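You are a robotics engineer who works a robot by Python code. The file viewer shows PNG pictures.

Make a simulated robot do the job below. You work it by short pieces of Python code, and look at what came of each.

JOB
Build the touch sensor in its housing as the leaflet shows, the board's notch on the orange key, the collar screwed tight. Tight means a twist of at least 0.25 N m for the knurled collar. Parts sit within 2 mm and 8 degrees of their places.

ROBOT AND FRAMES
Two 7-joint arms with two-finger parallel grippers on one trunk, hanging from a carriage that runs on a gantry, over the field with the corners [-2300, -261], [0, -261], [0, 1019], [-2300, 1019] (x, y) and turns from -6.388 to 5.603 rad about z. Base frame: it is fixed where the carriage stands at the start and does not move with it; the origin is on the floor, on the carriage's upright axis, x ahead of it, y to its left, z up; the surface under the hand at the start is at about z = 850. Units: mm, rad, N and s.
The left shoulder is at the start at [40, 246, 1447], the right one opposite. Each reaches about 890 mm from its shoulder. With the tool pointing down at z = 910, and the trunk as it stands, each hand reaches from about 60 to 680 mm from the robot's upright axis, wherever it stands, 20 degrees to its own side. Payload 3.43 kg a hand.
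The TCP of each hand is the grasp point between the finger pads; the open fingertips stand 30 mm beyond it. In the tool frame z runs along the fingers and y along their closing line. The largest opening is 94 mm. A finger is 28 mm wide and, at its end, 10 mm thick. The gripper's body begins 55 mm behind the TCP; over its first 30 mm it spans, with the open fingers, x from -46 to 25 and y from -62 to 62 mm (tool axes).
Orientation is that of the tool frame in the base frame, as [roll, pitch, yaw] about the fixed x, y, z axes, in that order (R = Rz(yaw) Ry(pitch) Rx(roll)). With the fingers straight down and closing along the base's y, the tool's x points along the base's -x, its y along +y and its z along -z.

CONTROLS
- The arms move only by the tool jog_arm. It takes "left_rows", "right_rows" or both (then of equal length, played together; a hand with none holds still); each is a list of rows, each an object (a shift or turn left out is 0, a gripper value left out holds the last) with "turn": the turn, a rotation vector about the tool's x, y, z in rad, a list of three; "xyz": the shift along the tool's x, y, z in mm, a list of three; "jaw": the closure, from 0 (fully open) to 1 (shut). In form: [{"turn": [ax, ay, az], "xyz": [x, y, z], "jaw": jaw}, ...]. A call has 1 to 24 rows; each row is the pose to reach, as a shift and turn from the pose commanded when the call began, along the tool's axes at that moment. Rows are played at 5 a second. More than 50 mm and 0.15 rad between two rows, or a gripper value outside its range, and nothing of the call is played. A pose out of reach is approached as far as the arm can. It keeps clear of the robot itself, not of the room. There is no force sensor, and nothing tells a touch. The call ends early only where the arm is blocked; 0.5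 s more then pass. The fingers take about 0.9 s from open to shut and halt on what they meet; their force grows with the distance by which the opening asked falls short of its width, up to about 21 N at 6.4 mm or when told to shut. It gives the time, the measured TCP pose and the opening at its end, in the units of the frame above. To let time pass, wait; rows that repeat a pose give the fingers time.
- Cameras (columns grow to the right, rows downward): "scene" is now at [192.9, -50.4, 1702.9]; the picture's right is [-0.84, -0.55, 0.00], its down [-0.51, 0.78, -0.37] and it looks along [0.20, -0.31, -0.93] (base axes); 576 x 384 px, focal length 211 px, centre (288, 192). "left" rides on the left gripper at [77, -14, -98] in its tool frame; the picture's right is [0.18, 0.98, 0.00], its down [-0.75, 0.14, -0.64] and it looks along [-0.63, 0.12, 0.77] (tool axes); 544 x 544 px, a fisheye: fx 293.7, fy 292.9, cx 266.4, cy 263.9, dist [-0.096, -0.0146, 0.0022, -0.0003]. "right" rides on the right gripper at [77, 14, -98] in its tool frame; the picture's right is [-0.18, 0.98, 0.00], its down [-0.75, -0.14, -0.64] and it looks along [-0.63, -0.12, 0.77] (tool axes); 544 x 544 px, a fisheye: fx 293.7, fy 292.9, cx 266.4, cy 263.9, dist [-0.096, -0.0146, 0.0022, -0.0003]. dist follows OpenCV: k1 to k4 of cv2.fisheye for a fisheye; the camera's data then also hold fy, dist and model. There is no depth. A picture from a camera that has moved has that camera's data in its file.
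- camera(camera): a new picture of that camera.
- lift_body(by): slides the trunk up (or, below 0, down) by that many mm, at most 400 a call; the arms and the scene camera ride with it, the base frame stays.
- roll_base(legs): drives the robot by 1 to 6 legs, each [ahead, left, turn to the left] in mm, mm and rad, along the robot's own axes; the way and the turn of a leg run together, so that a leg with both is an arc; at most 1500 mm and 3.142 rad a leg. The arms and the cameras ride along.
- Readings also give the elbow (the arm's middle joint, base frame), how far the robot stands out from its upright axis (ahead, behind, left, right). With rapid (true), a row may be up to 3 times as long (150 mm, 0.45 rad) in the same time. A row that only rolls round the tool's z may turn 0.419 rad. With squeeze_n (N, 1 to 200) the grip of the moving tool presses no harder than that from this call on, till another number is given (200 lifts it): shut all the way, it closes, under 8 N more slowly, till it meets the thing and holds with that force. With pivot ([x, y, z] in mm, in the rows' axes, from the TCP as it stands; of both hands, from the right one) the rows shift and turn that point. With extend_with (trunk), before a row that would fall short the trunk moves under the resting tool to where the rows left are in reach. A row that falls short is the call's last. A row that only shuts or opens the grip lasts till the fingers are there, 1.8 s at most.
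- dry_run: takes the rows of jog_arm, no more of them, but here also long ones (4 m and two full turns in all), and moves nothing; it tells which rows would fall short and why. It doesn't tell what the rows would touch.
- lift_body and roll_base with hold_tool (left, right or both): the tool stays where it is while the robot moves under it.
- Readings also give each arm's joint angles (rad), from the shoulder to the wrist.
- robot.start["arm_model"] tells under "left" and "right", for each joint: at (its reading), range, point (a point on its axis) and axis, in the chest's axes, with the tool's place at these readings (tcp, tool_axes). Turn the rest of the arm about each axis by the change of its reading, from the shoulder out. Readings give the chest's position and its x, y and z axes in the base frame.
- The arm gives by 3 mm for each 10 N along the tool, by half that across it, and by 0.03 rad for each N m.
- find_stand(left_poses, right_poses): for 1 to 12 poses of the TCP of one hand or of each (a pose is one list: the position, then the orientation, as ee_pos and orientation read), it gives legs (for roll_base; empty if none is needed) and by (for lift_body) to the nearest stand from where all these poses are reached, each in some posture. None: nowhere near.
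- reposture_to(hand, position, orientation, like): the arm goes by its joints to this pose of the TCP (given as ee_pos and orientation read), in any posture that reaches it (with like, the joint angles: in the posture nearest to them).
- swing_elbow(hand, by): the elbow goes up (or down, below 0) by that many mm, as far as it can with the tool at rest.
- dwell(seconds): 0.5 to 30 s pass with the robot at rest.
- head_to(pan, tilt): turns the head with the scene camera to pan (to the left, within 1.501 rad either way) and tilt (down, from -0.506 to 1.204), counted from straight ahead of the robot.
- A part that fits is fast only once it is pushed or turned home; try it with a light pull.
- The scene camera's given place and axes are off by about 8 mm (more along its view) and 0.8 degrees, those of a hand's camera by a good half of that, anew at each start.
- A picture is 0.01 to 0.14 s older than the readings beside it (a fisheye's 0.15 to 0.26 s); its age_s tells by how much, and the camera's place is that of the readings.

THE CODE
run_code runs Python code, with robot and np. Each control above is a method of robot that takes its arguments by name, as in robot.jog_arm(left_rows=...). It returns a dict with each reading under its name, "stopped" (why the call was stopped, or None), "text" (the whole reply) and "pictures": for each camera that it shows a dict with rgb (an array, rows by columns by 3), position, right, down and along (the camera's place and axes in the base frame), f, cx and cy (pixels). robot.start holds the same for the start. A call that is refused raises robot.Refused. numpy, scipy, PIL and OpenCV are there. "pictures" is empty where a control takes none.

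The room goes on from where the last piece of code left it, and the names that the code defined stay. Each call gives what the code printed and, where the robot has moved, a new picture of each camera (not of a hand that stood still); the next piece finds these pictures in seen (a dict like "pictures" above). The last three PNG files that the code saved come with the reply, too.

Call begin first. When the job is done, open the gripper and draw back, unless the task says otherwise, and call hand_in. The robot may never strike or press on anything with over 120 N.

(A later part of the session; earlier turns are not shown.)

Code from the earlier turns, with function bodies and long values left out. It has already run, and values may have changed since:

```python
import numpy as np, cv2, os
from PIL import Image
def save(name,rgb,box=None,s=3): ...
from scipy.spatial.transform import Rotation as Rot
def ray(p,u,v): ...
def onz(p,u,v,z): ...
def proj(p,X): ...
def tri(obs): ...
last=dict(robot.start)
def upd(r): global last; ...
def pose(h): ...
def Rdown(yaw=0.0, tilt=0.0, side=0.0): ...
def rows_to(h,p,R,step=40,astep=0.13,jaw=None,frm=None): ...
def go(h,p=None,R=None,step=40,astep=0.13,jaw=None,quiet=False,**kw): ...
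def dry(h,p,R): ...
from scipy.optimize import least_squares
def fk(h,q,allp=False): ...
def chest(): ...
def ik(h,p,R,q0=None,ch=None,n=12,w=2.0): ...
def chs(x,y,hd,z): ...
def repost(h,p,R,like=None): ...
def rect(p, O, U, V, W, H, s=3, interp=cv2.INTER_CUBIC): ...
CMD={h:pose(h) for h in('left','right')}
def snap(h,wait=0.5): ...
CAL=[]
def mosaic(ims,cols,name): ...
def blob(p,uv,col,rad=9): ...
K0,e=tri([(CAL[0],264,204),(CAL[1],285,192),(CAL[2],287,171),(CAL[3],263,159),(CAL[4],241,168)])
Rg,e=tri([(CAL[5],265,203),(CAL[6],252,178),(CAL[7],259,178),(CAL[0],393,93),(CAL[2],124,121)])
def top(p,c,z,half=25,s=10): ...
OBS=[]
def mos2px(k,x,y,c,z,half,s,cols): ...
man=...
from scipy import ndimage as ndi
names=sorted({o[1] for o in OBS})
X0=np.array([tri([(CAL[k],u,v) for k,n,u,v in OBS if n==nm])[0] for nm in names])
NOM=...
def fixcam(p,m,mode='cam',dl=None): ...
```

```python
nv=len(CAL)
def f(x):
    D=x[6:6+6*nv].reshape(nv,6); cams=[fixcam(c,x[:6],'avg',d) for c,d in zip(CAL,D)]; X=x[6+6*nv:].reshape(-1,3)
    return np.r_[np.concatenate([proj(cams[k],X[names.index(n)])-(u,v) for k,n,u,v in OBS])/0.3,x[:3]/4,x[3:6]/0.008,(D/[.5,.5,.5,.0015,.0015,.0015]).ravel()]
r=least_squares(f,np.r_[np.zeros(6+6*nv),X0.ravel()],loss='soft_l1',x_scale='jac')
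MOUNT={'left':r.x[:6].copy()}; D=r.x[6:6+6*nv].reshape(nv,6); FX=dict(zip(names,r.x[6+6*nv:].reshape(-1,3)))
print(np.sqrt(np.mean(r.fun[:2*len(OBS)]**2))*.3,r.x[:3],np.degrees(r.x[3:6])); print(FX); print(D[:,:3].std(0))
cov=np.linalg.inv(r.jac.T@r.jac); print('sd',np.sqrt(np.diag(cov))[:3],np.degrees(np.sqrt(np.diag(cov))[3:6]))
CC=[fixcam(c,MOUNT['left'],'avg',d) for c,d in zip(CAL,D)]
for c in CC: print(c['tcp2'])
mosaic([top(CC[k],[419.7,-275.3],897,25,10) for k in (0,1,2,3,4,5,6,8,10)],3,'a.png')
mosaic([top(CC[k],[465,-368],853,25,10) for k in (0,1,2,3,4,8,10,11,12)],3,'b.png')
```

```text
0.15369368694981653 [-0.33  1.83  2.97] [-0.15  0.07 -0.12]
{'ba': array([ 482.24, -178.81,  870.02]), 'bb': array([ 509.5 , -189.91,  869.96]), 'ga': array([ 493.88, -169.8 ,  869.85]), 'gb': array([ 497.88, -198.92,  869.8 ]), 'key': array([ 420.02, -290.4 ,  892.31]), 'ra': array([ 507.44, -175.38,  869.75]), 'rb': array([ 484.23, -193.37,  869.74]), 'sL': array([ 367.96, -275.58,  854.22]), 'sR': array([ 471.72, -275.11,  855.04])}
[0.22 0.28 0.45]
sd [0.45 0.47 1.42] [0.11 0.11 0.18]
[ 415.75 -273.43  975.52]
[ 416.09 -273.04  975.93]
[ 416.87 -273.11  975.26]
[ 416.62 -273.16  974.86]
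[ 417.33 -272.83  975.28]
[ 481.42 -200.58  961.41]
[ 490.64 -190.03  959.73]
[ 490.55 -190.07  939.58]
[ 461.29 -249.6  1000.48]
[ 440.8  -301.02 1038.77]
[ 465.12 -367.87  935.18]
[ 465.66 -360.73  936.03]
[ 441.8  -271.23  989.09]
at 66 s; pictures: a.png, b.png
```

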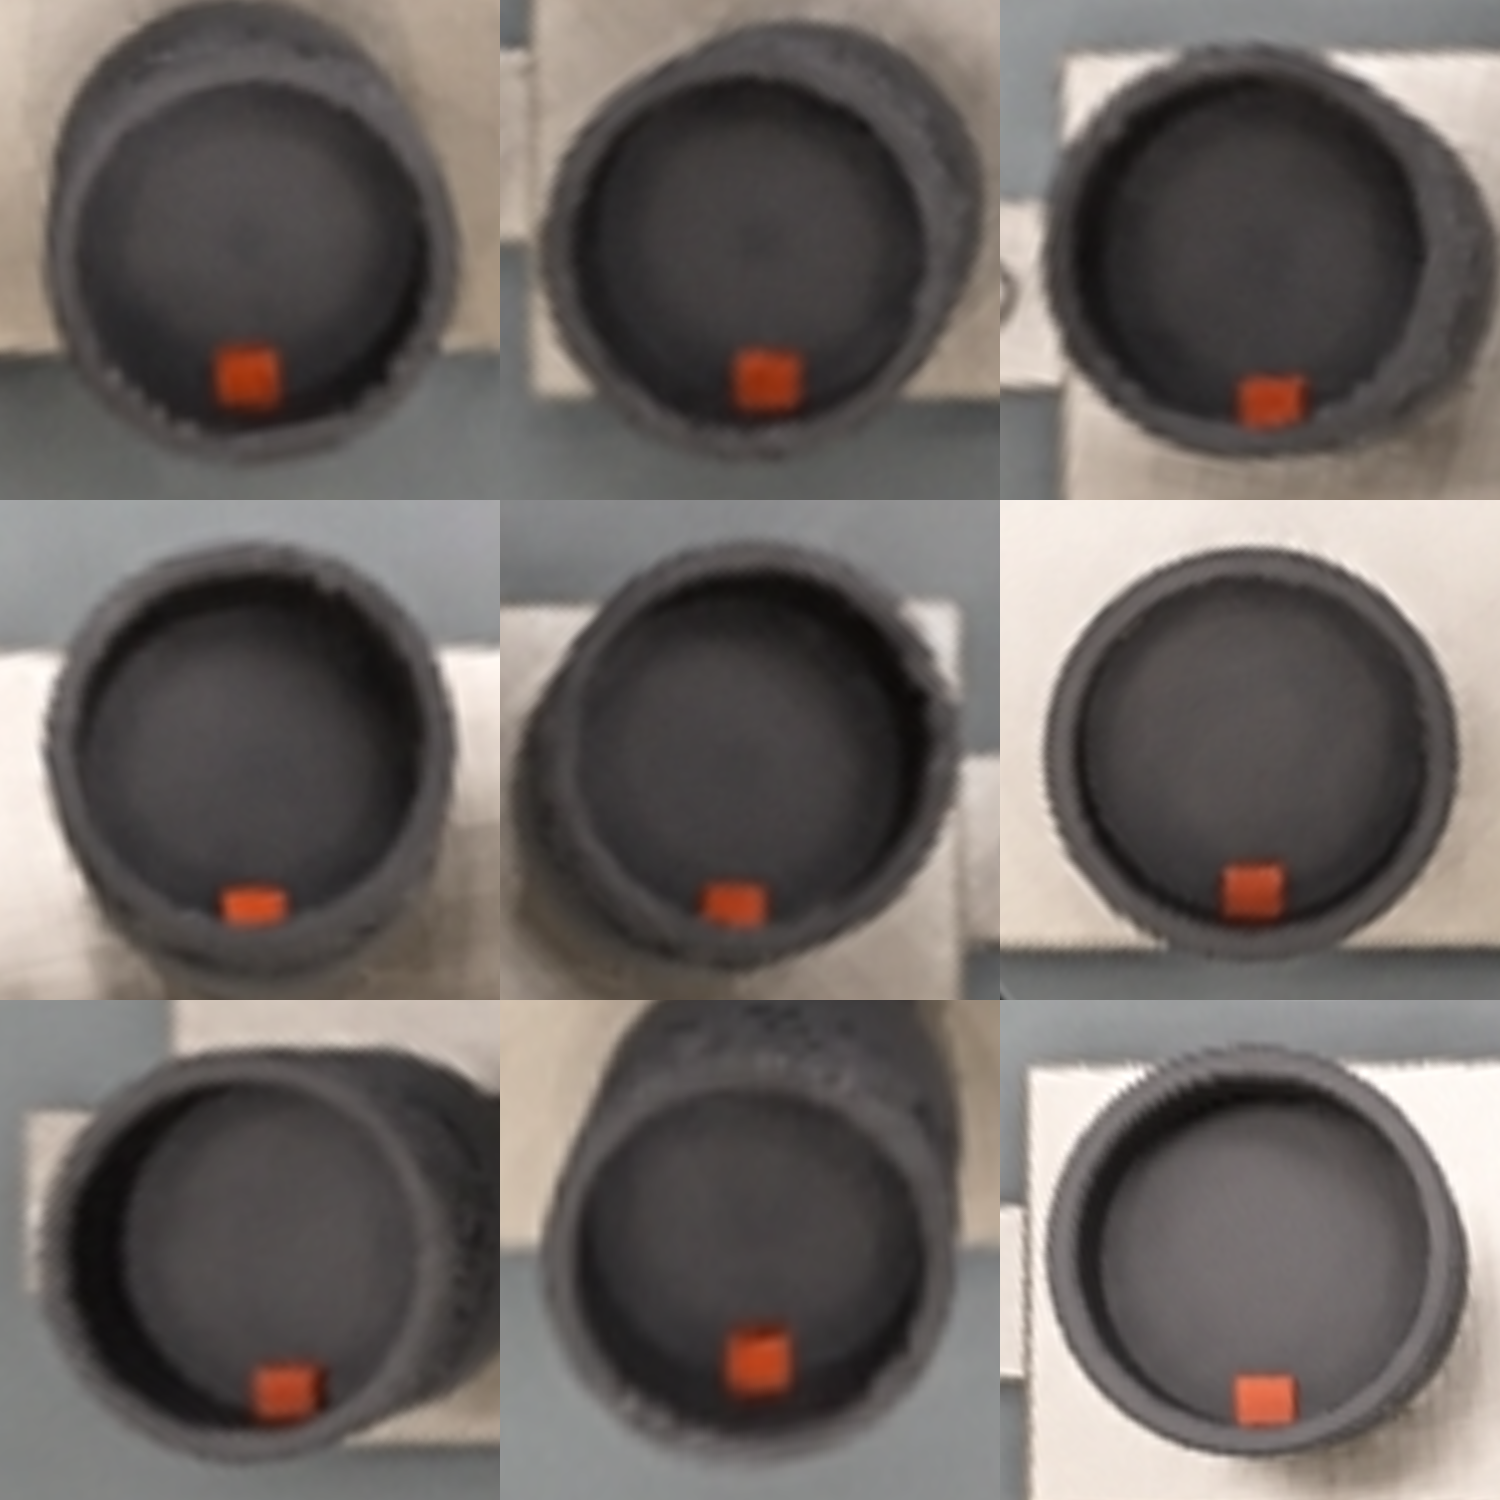

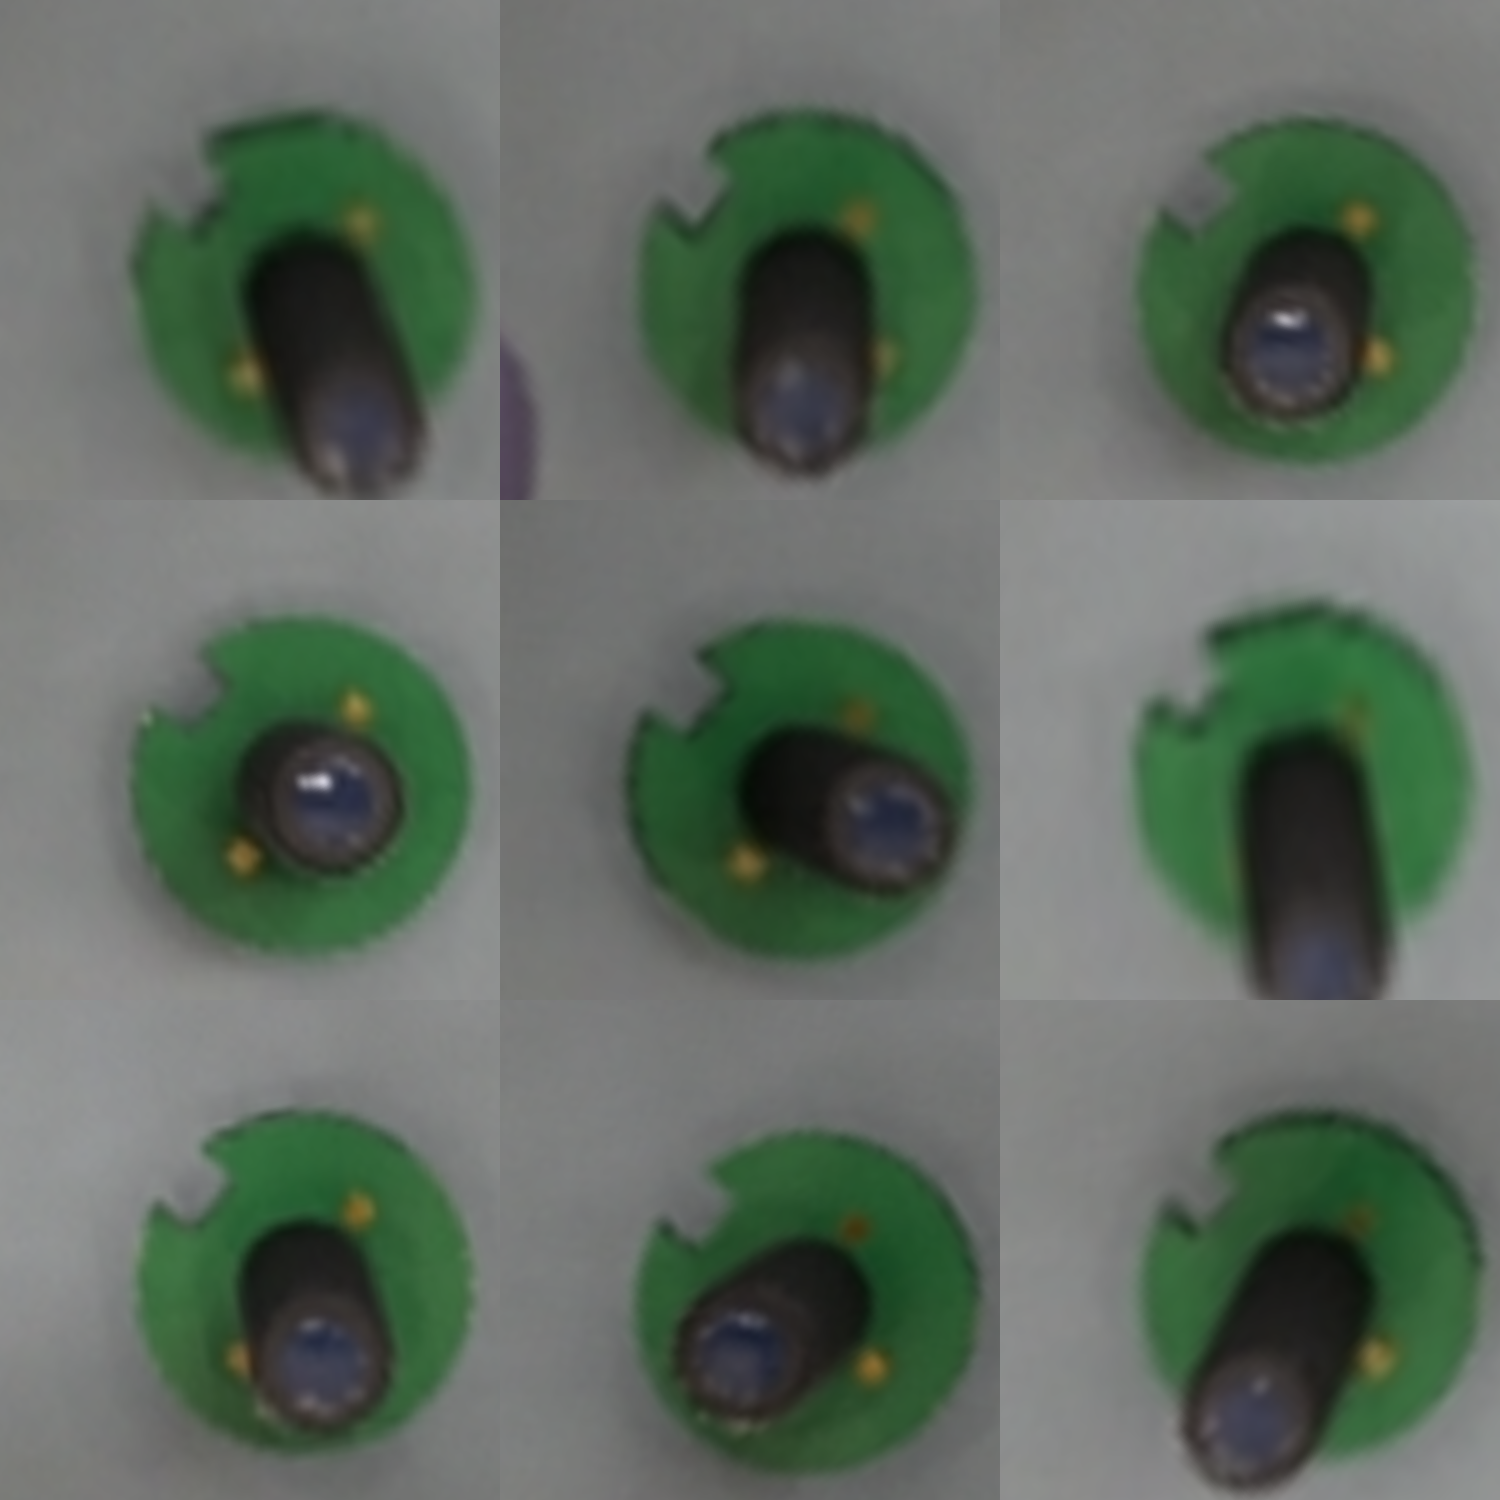

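```python
H=np.array([419.9,-275.4]); 
go('left',[440,-270,1000],Rdown(-2.8,0))
for yaw in (0.0,0.35):
  for t in (0.75,1.0):
    p=np.r_[H-130*np.array([np.cos(yaw),np.sin(yaw)]),925]
    print(yaw,t,p)
    for o in ik('right',p,Rdown(yaw,t),n=8): print('   ',round(o[0],2),o[1],o[2])
```

```text
left at [ 442.8 -272.5  999.7] err [ 2.8 -2.5 -0.3] rot err [-0.007, 0.001, -0.006] w 94.1 q [1.74, 0.808, -2.138, 1.887, -1.108, -0.026, 0.897] t 67.4
0.0 0.75 [ 289.9 -275.4  925. ]
    0.7 [ 0.49  0.3  -1.2   1.76 -0.53 -0.78  0.84] [-188.81 -330.61 1081.47]
0.0 1.0 [ 289.9 -275.4  925. ]
    0.75 [ 0.32  0.35 -1.14  1.77 -0.24 -0.53  0.51] [-228.83 -292.65 1061.58]
0.35 0.75 [ 297.78 -319.98  925.  ]
    0.72 [ 0.81  0.32 -1.35  1.55 -0.74 -0.32  0.86] [-158.23 -401.79 1145.68]
    0.64 [ 0.7   0.29 -1.19  1.54 -0.83 -0.38  0.76] [-160.88 -378.93 1121.64]
0.35 1.0 [ 297.78 -319.98  925.  ]
    0.77 [ 0.62  0.37 -1.2   1.54 -0.6  -0.14  0.62] [-194.35 -369.76 1110.27]
    0.73 [ 0.52  0.33 -1.04  1.53 -0.7  -0.2   0.52] [-193.13 -344.79 1090.82]
at 67 s; pictures: scene, left
```

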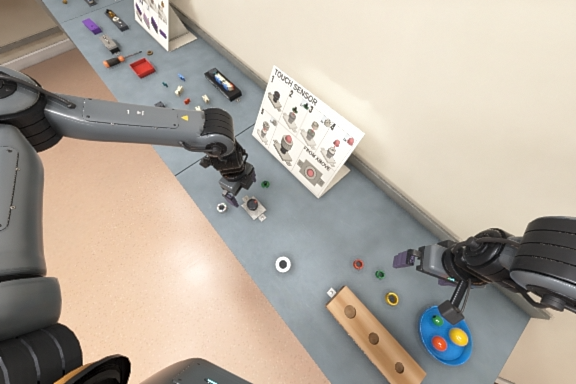

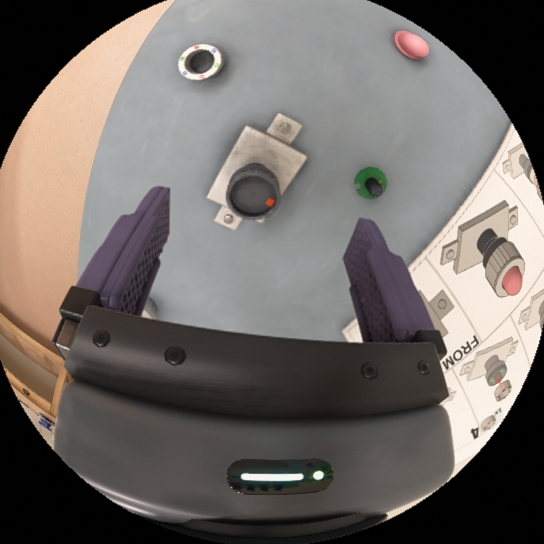

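```python
Ro=Rdown(0.3,0.75)
o=ik('right',[150,-340,1090],Ro,q0=[0.81,0.32,-1.35,1.55,-0.74,-0.32,0.86],n=4); print(o)
r=repost('right',[150,-340,1090],Ro,o[0][1])
OBSP=np.r_[H-140*np.array([np.cos(.3),np.sin(.3)]),925]
dry('right',OBSP,Ro)
```

```text
[(0.26590823885704307, array([ 1.17,  0.84, -1.41,  2.25, -0.86, -0.21,  1.37]), array([-301.22, -460.04, 1275.82]))]
right [149.5, -339.1, 1090.5] [3.14, 0.751, -2.848] [1.183, 0.846, -1.414, 2.258, -0.855, -0.213, 1.384] [-301.6, -460.4, 1279.6] 72.1
every row is in reach
at 72 s; pictures: scene, right
```

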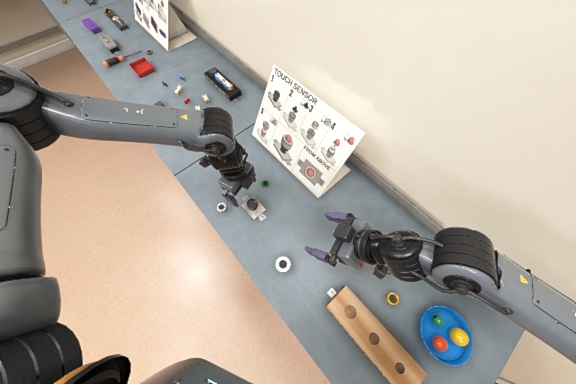

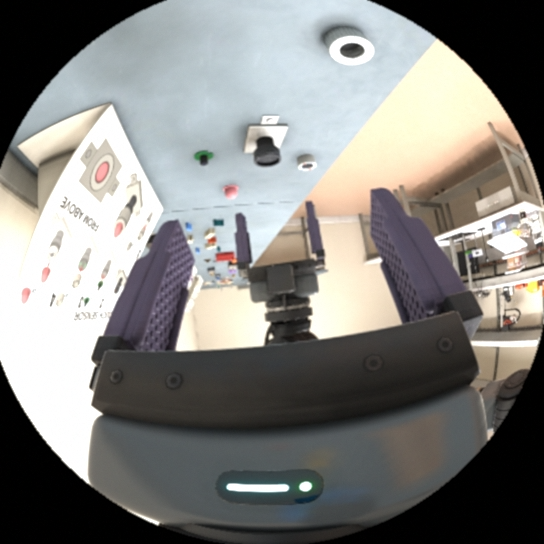

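```python
RC=[]
go('right',OBSP+[0,0,90],Ro); RC.append(snap('right'))
go('right',OBSP+[0,0,30],Ro); RC.append(snap('right'))
go('right',OBSP,Ro); RC.append(snap('right'))
print(last['right_elbow'])
def side(p,c,half=50,zt=970,zb=840,s=6,W=None):
    # vertical plane through c facing the camera
    d=np.array(c[:2],float)-p['position'][:2]; d/=np.linalg.norm(d); U=np.array([d[1],-d[0],0])
    return rect(p,np.r_[c[0],c[1],zt]-U*half,U,[0,0,-1],2*half,zt-zb,s)
mosaic([side(c,H,70,1010,830,4) for c in RC],3,'a.png')
```

```text
right at [ 284.8 -317.  1014.9] err [-1.35 -0.23 -0.1 ] rot err [0.003, -0.0, -0.005] w 93.9 q [1.096, 0.414, -1.508, 1.829, -0.749, -0.33, 1.26] t 73.4
right at [ 285.7 -313.7  952.2] err [-0.45  3.07 -2.8 ] rot err [0.003, -0.0, -0.004] w 93.9 q [0.995, 0.394, -1.562, 1.714, -0.623, -0.323, 1.103] t 74.7
right at [ 286.3 -316.5  924.3] err [ 0.15  0.27 -0.7 ] rot err [0.002, -0.0, -0.003] w 93.9 q [0.967, 0.379, -1.604, 1.644, -0.555, -0.297, 1.044] t 75.8
[-161.4, -430.7, 1181.6]
at 76 s; pictures: scene, right, a.png
```

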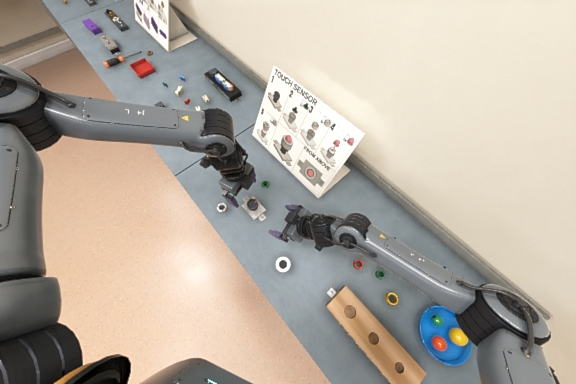

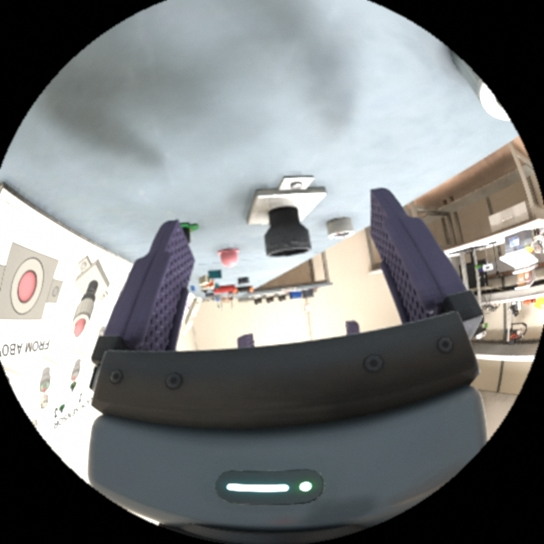

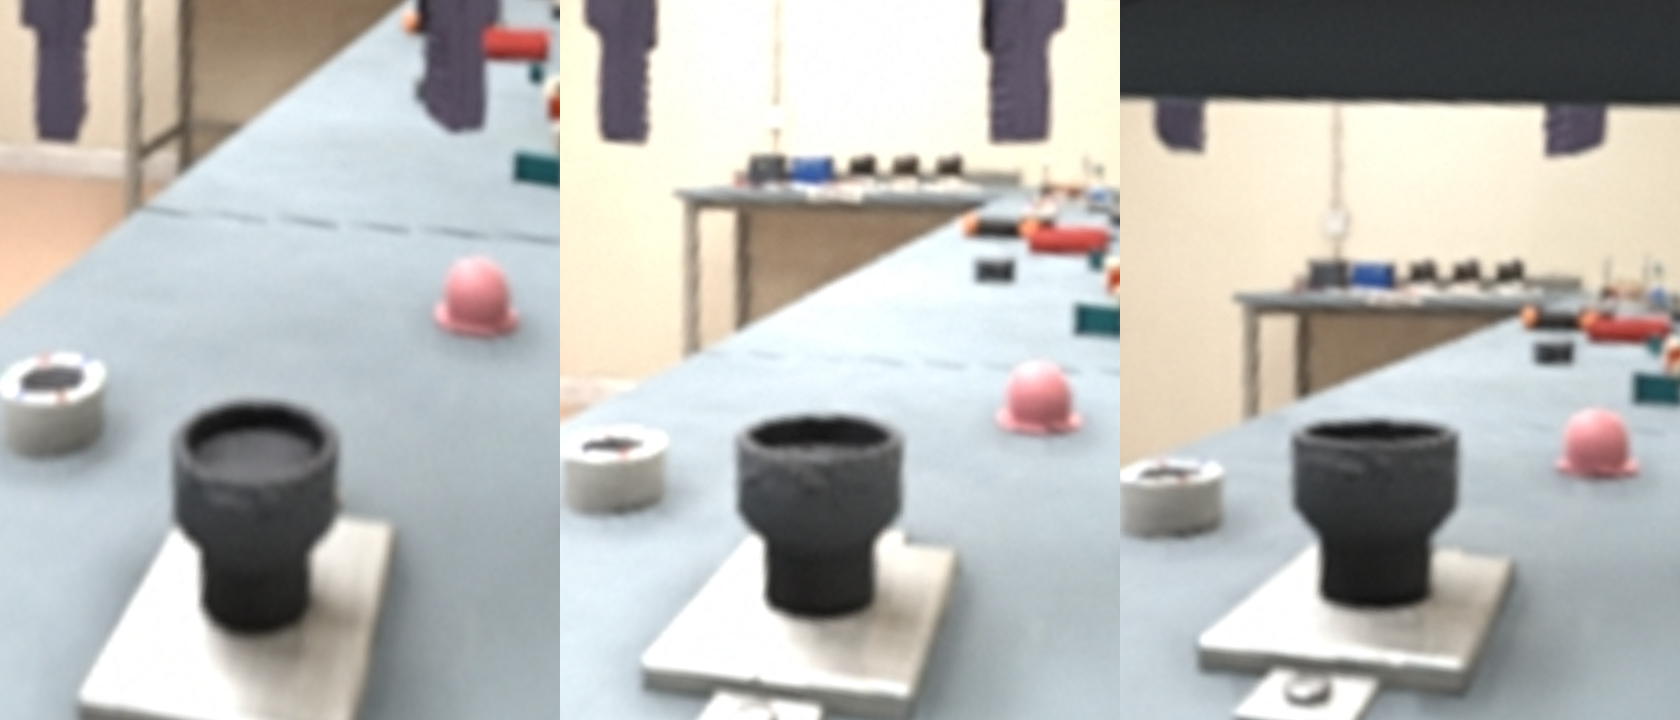

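```python
def S_(h,wait=0.5):
    p=snap(h,wait)
    return fixcam(p,MOUNT.get(h,np.zeros(6)),'avg') if h!='scene' else p
def jaw(w): return float(np.clip(1-w/94.,0,1))
go('left',[420,-275.4,945],Rdown(-2.84),jaw=jaw(13))
l1=S_('left',1.0); r1=S_('right'); print(last['left_width'],l1['tcp2'])
go('left',[420,-275.4,945],Rdown(-1.27))
l2=S_('left'); r2=S_('right'); print(l2['tcp2'])
mosaic([side(c,H,45,980,850,7) for c in (r1,r2)],2,'a.png')
mosaic([cv2.resize(c['rgb'][120:340,150:370],None,fx=4,fy=4,interpolation=cv2.INTER_CUBIC) for c in (l1,l2)],2,'b.png')
for c in (l1,l2): print([proj(c,c['tcp2']+c['R2'].apply([x,y,30])).round(1) for x in(14,0,-14) for y in(-6.5,6.5)])
```

```text
left at [ 421.  -275.2  945.5] err [1.  0.2 0.5] rot err [-0.0, -0.001, -0.004] w 13.4 q [1.62, 0.723, -2.166, 1.817, -1.014, -0.094, 0.873] t 77.3
13.4 [ 420.97 -274.59  945.31]
left at [ 421.5 -275.2  945.6] err [1.5 0.2 0.6] rot err [0.0, -0.005, -0.001] w 13.4 q [1.484, 0.777, -1.96, 1.799, -1.145, -0.162, 2.391] t 81.9
[ 421.83 -274.48  944.78]
[array([252.8, 196.4]), array([279.6, 200.8]), array([248.2, 220.8]), array([273.8, 224.8]), array([244.2, 243. ]), array([268.5, 246.6])]
[array([252.8, 196.4]), array([279.6, 200.8]), array([248.2, 220.8]), array([273.8, 224.8]), array([244.2, 243. ]), array([268.5, 246.6])]
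at 83 s; pictures: scene, left, a.png, b.png
```

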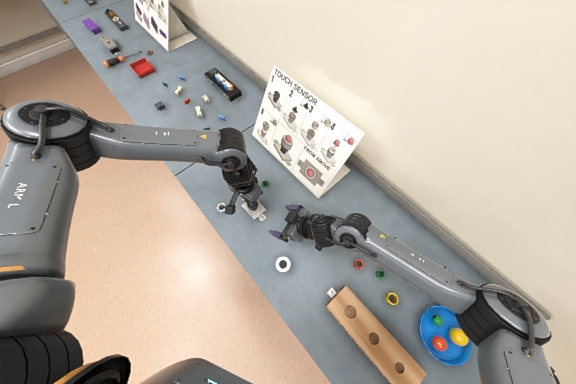

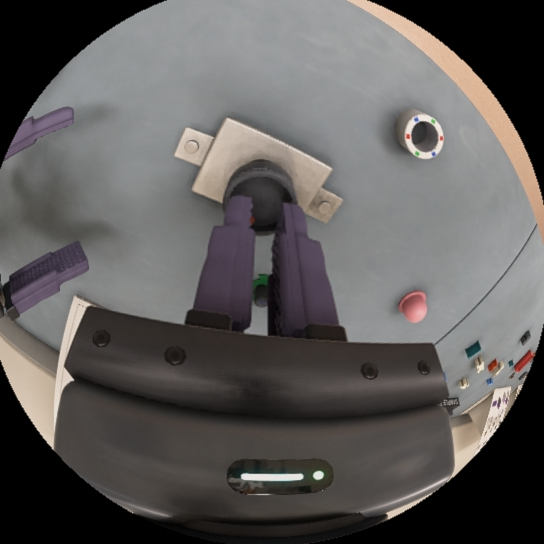

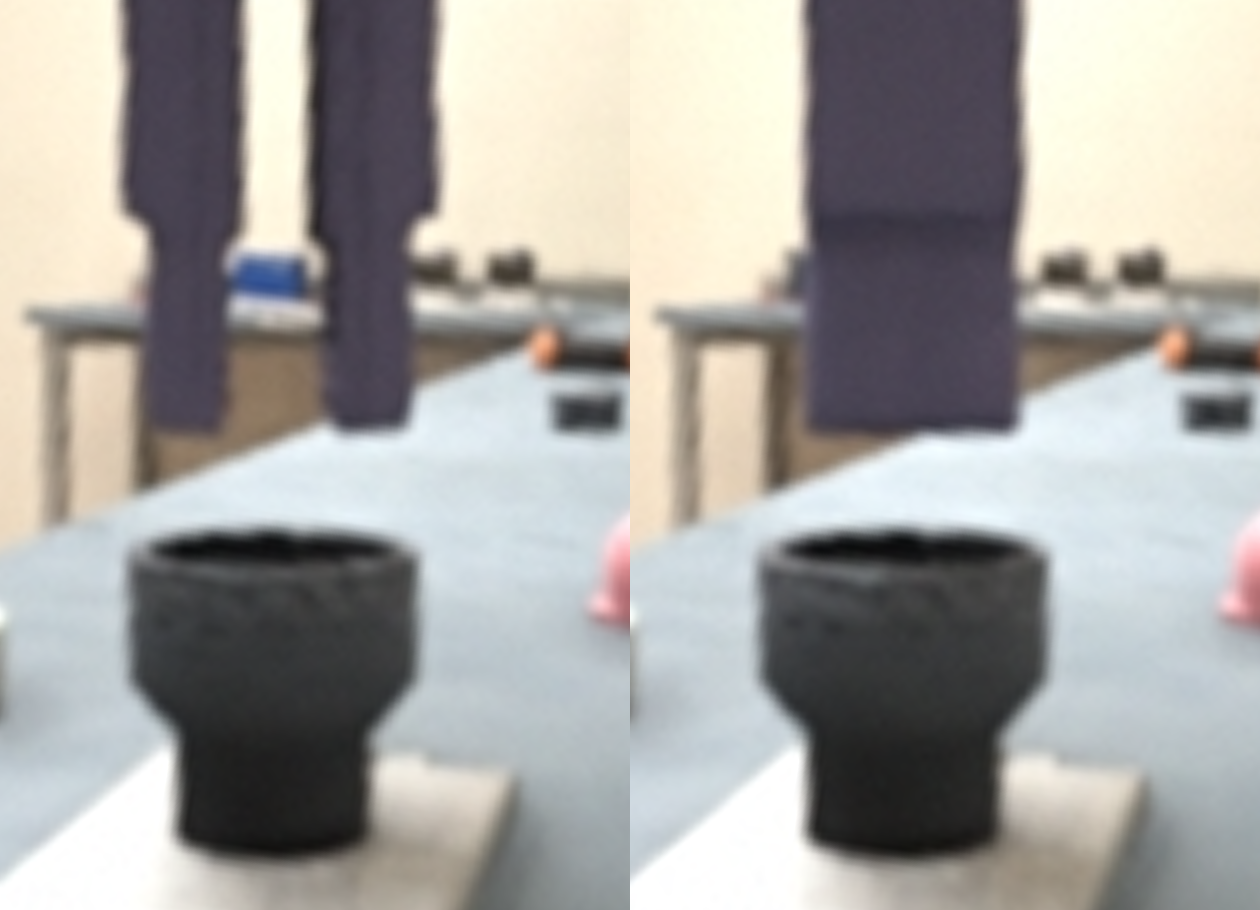

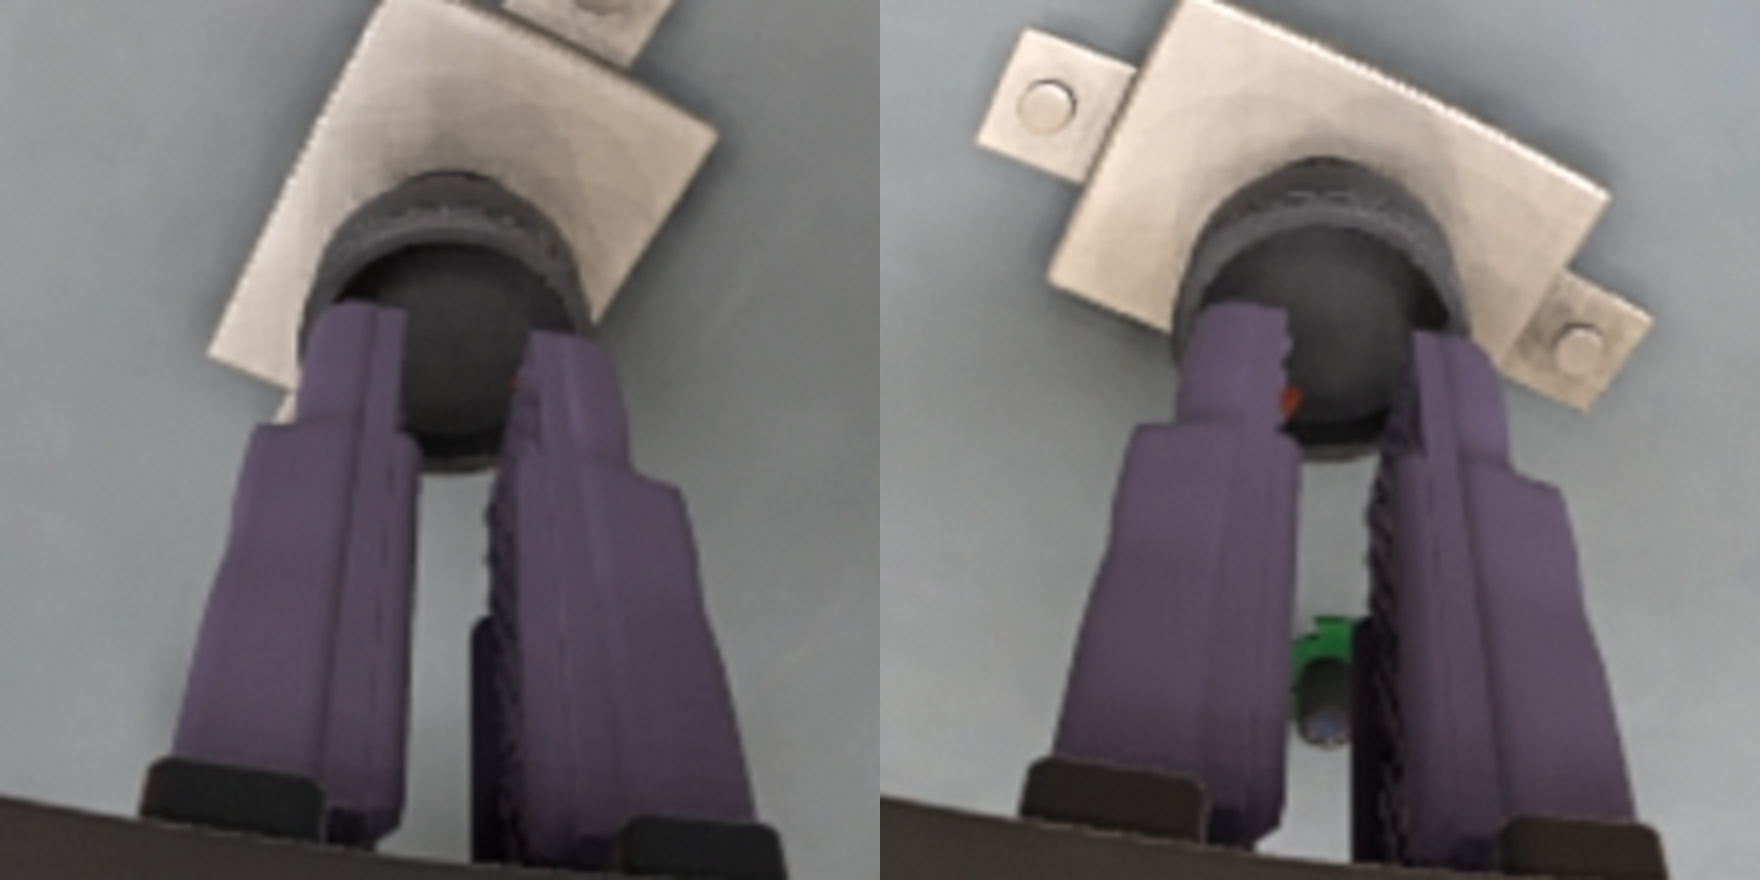

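```python
def t2px(p,c,z,x,y,half=25,s=10): return proj(p,[c[0]-half+(x+.5)/s,c[1]+half-(y+.5)/s,z])
B0=[465,-368]
LT,e=tri([(CC[k],*t2px(CC[k],B0,853,x,y)) for k,x,y in [(2,290,350),(3,330,300),(4,390,322),(10,325,362),(11,245,355),(1,302,410)]]); print('lens top',LT,e)
G1,e=tri([(CC[k],*t2px(CC[k],B0,853,x,y)) for k,x,y in [(0,360,222),(1,357,218),(2,358,217),(3,356,208),(4,357,216),(10,358,211),(11,355,227),(12,358,220)]]); print('pad',G1,e)
G2,e=tri([(CC[k],*t2px(CC[k],B0,853,x,y)) for k,x,y in [(0,246,375),(3,241,357),(4,245,362),(10,239,360)]]); print('pad2',G2,e)
G3,e=tri([(CC[k],*t2px(CC[k],B0,853,x,y)) for k,x,y in [(2,378,357),(11,372,366),(12,376,359)]]); print('pad3',G3,e)
for k,x,y in [(6,121,255),(10,100,270),(10,270,103)]:
    o,d=ray(CC[k],*t2px(CC[k],[419.7,-275.3],897,x,y))
    for z in (891,890,889,888,887): print(k,z,np.linalg.norm((o+d*(z-o[2])/d[2])[:2]-H).round(2),end='; ')
    print()
mosaic([top(CC[k],[470.4,-371.6],852,20,15) for k in (2,3,10,11)],2,'a.png')
```

```text
lens top [ 470.56 -372.13  868.66] [0.07, 0.99, 0.48, 0.65, 1.51, 0.31]
pad [ 475.79 -364.61  853.44] [0.26, 0.02, 0.09, 0.81, 0.25, 0.59, 1.03, 0.27]
pad2 [ 463.87 -378.57  854.87] [0.38, 0.07, 0.3, 0.4]
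pad3 [ 477.58 -379.21  852.91] [0.44, 0.55, 0.12]
6 891 18.16; 6 890 19.01; 6 889 19.86; 6 888 20.71; 6 887 21.56; 
10 891 17.36; 10 890 17.71; 10 889 18.06; 10 888 18.42; 10 887 18.77; 
10 891 16.14; 10 890 16.37; 10 889 16.6; 10 888 16.83; 10 887 17.06;
at 83 s; pictures: a.png
```

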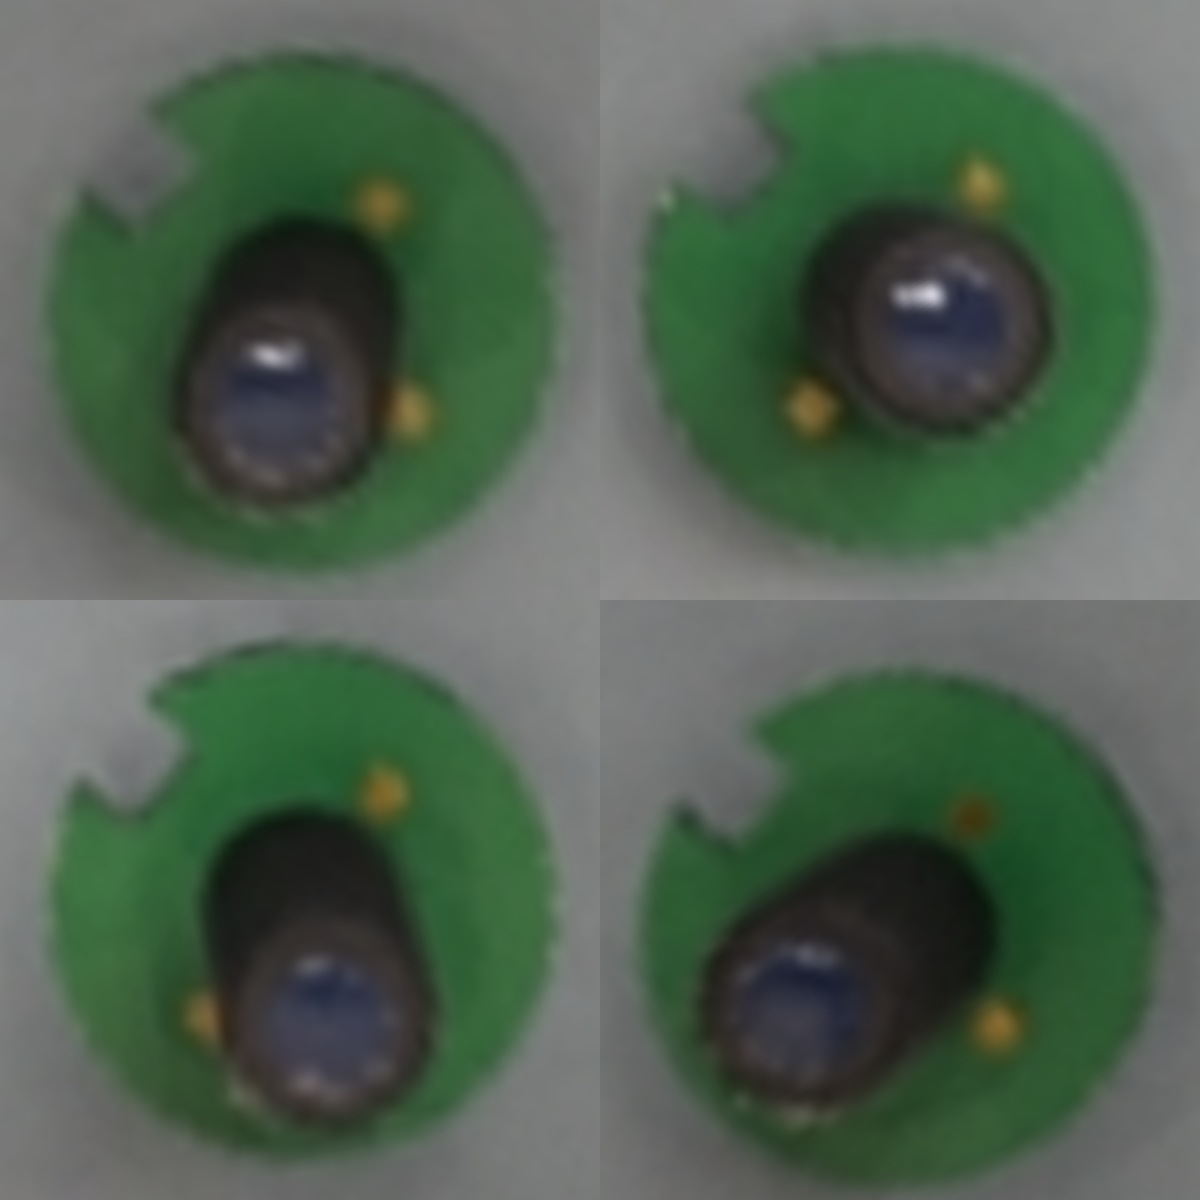

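```python
B=np.array([470.5,-371.9]); yb=np.radians(140.5-180)
go('left',[430,-290,975],Rdown(-1.0),jaw=jaw(44),quiet=True)
go('left',[*B,960],Rdown(yb),quiet=True)
go('left',[*B,912],Rdown(yb),step=20)
l=S_('left'); print(l['tcp2'])
def circ(img,c,r,ctr,half,s,col=(255,255,0)):
    cv2.circle(img,(int(round(((c[0]-ctr[0]+half)*s-.5)*16)),int(round(((ctr[1]-c[1]+half)*s-.5)*16))),int(r*s*16),col,1,cv2.LINE_AA,4); return img
t=top(l,B,852,25,18); circ(t,B,17,B,25,18); Image.fromarray(t).save('a.png')
```

```text
left at [ 470.8 -370.3  913.1] err [0.3 1.6 1.1] rot err [0.001, -0.002, 0.001] w 44.4 q [1.4, 0.541, -1.916, 1.257, -1.114, -0.016, 2.712] t 86.3
[ 470.69 -370.13  913.37]
at 87 s; pictures: scene, left, a.png
```

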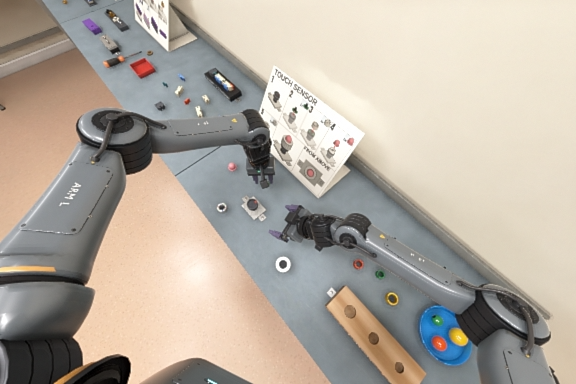

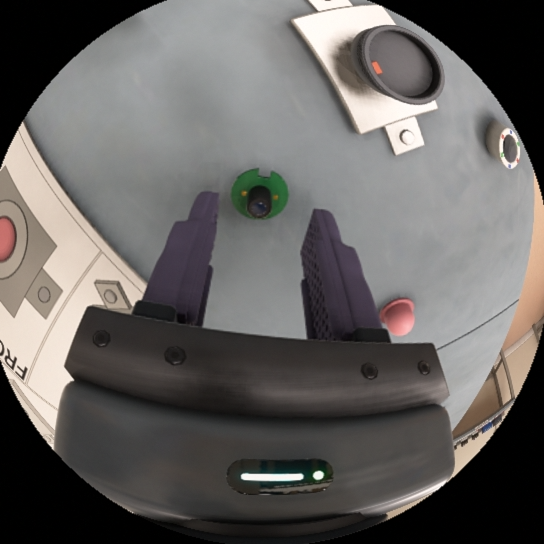

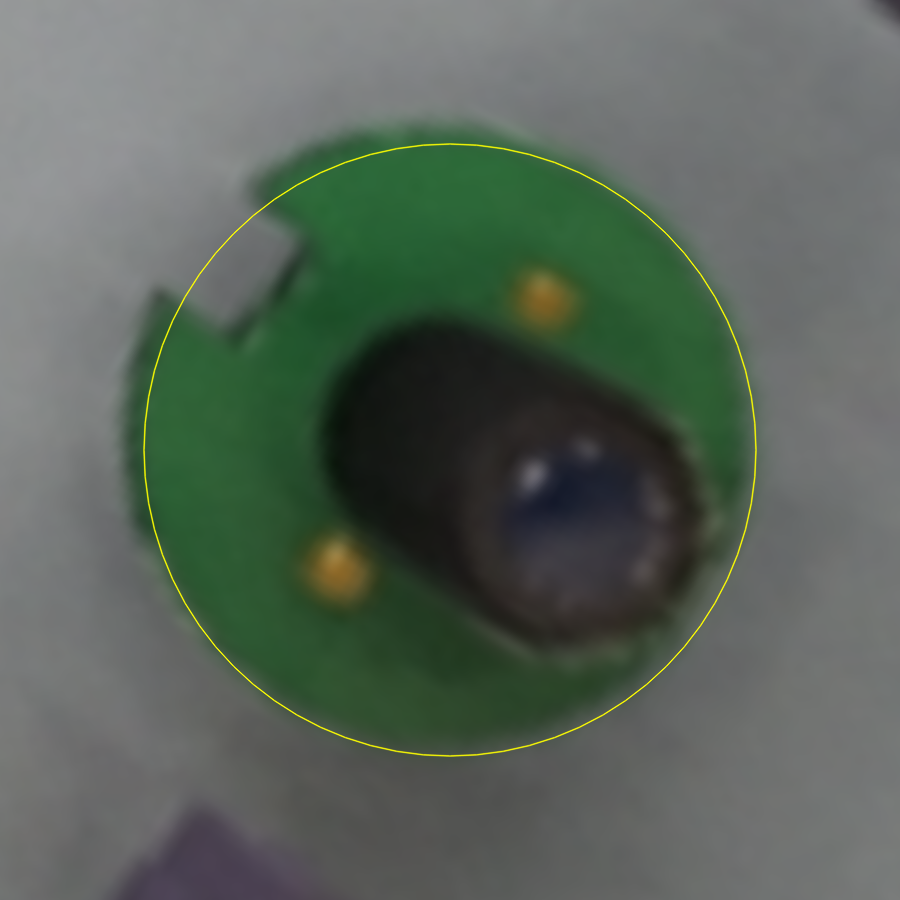

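```python
def grip(h,j,n=1,**kw):
    r=upd(robot.jog_arm(**{h+'_rows':[{'jaw':float(j)}]*n},**kw)); print(h,'width',last[h+'_width'],last[h+'_ee_pos']); return r
go('left',[470.2,-372,889],Rdown(yb),step=8)
la=S_('left'); print(la['tcp2'])
grip('left',1,1,squeeze_n=7)
lb=S_('left',0.8); print(last['left_width'])
grip('left',1,2,squeeze_n=15)
go('left',[470.2,-372,915],step=8)
lc=S_('left'); print(last['left_width'])
def crop(c,box=(170,130,360,320),s=3): return cv2.resize(c['rgb'][box[1]:box[3],box[0]:box[2]],None,fx=s,fy=s,interpolation=cv2.INTER_CUBIC)
mosaic([crop(c) for c in (la,lb,lc)],3,'a.png')
```

```text
left at [ 471.  -371.   888.4] err [ 0.8  1.  -0.6] rot err [0.002, -0.003, 0.001] w 44.4 q [1.354, 0.511, -1.923, 1.192, -1.079, -0.017, 2.684] t 87.9
[ 470.53 -371.8   888.56]
left width 13.4 [470.9, -371.1, 888.3]
13.4
left width 12.8 [470.9, -371.1, 888.3]
left at [ 471.4 -372.4  913.9] err [ 1.2 -0.4 -1.1] rot err [0.002, -0.004, 0.001] w 12.8 q [1.395, 0.545, -1.897, 1.255, -1.127, -0.024, 2.707] t 93.7
12.8
at 94 s; pictures: scene, left, a.png
```

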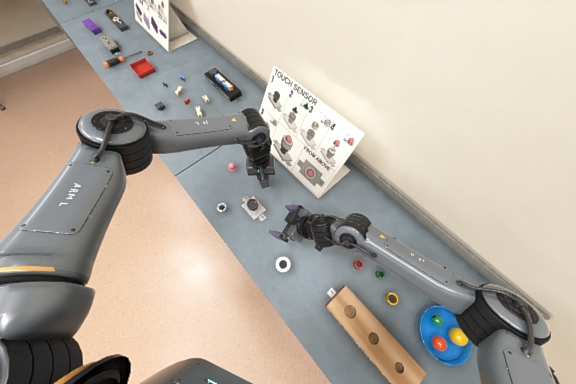

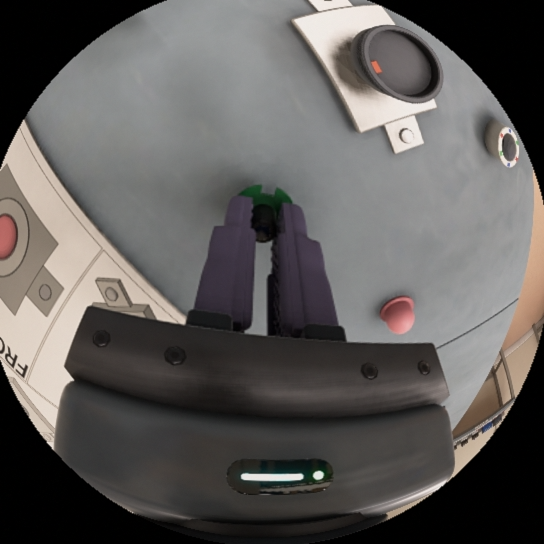

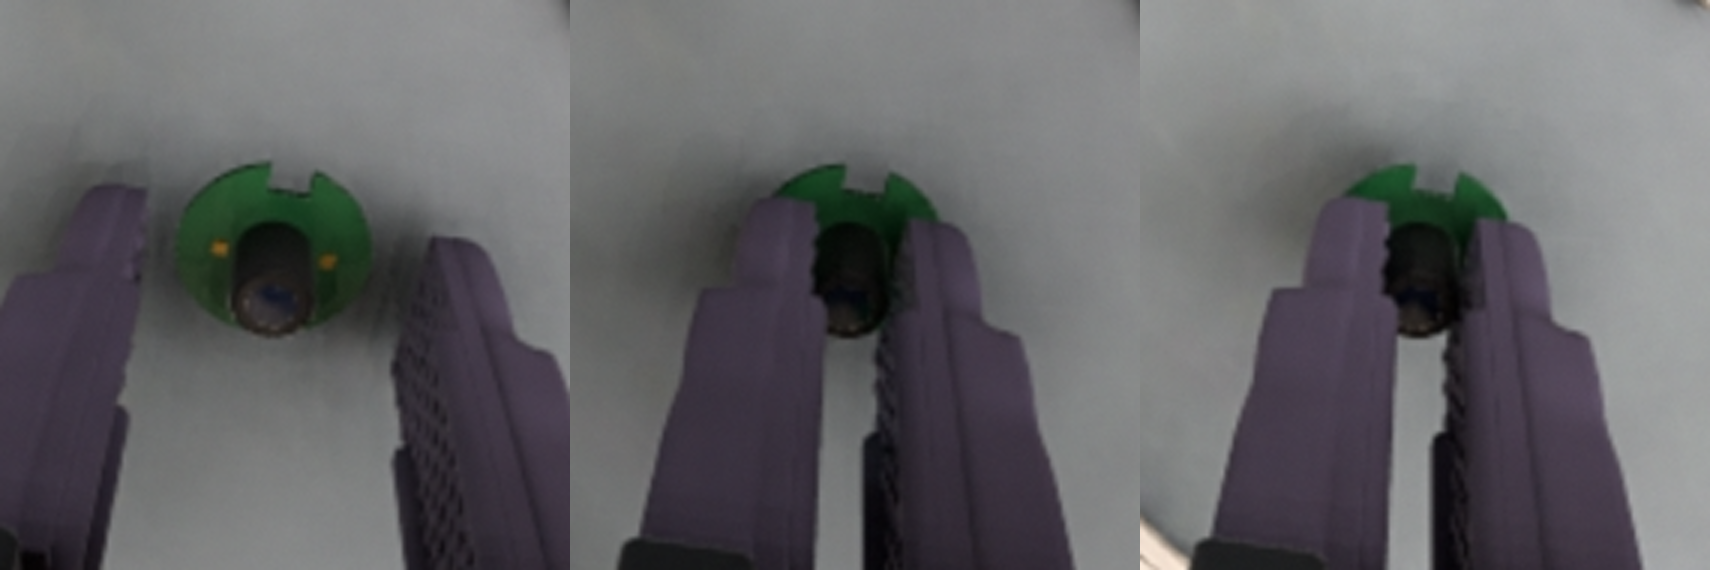

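```python
go('left',[470.2,-372,965],step=20,quiet=True)
go('left',[440,-300,965],Rdown(-2.7),quiet=True)
yk=np.radians(90.3)-2*np.pi
go('left',[*H,965],Rdown(yk),quiet=True)
go('left',[*H,942],step=10)
l=S_('left'); r=S_('right'); print(l['tcp2'])
def tooltop(p,zt,half=25,s=16):
    # plane at tool z=zt; picture up = tool +x, right = tool +y
    R=p['R2']; return rect(p,p['tcp2']+R.apply([half,-half,zt]),R.apply([0,1,0]),R.apply([-1,0,0]),2*half,2*half,s)
t=tooltop(l,36.5); circ(t,[0,0],17,[0,0],25,16)
t2=top(l,H,897.5,25,16); circ(t2,H,17.75,H,25,16); circ(t2,H,20.5,H,25,16)
mosaic([t,t2],2,'a.png')
Image.fromarray(side(r,H,40,940,870,12)).save('b.png')
```

```text
left at [ 419.5 -276.7  942.5] err [-0.4 -1.3  0.5] rot err [-0.002, -0.003, 0.001] w 12.8 q [1.628, 0.73, -2.149, 1.831, -1.037, -0.093, -0.983] t 104.2
[ 419.58 -276.11  942.1 ]
at 105 s; pictures: scene, left, a.png, b.png
```

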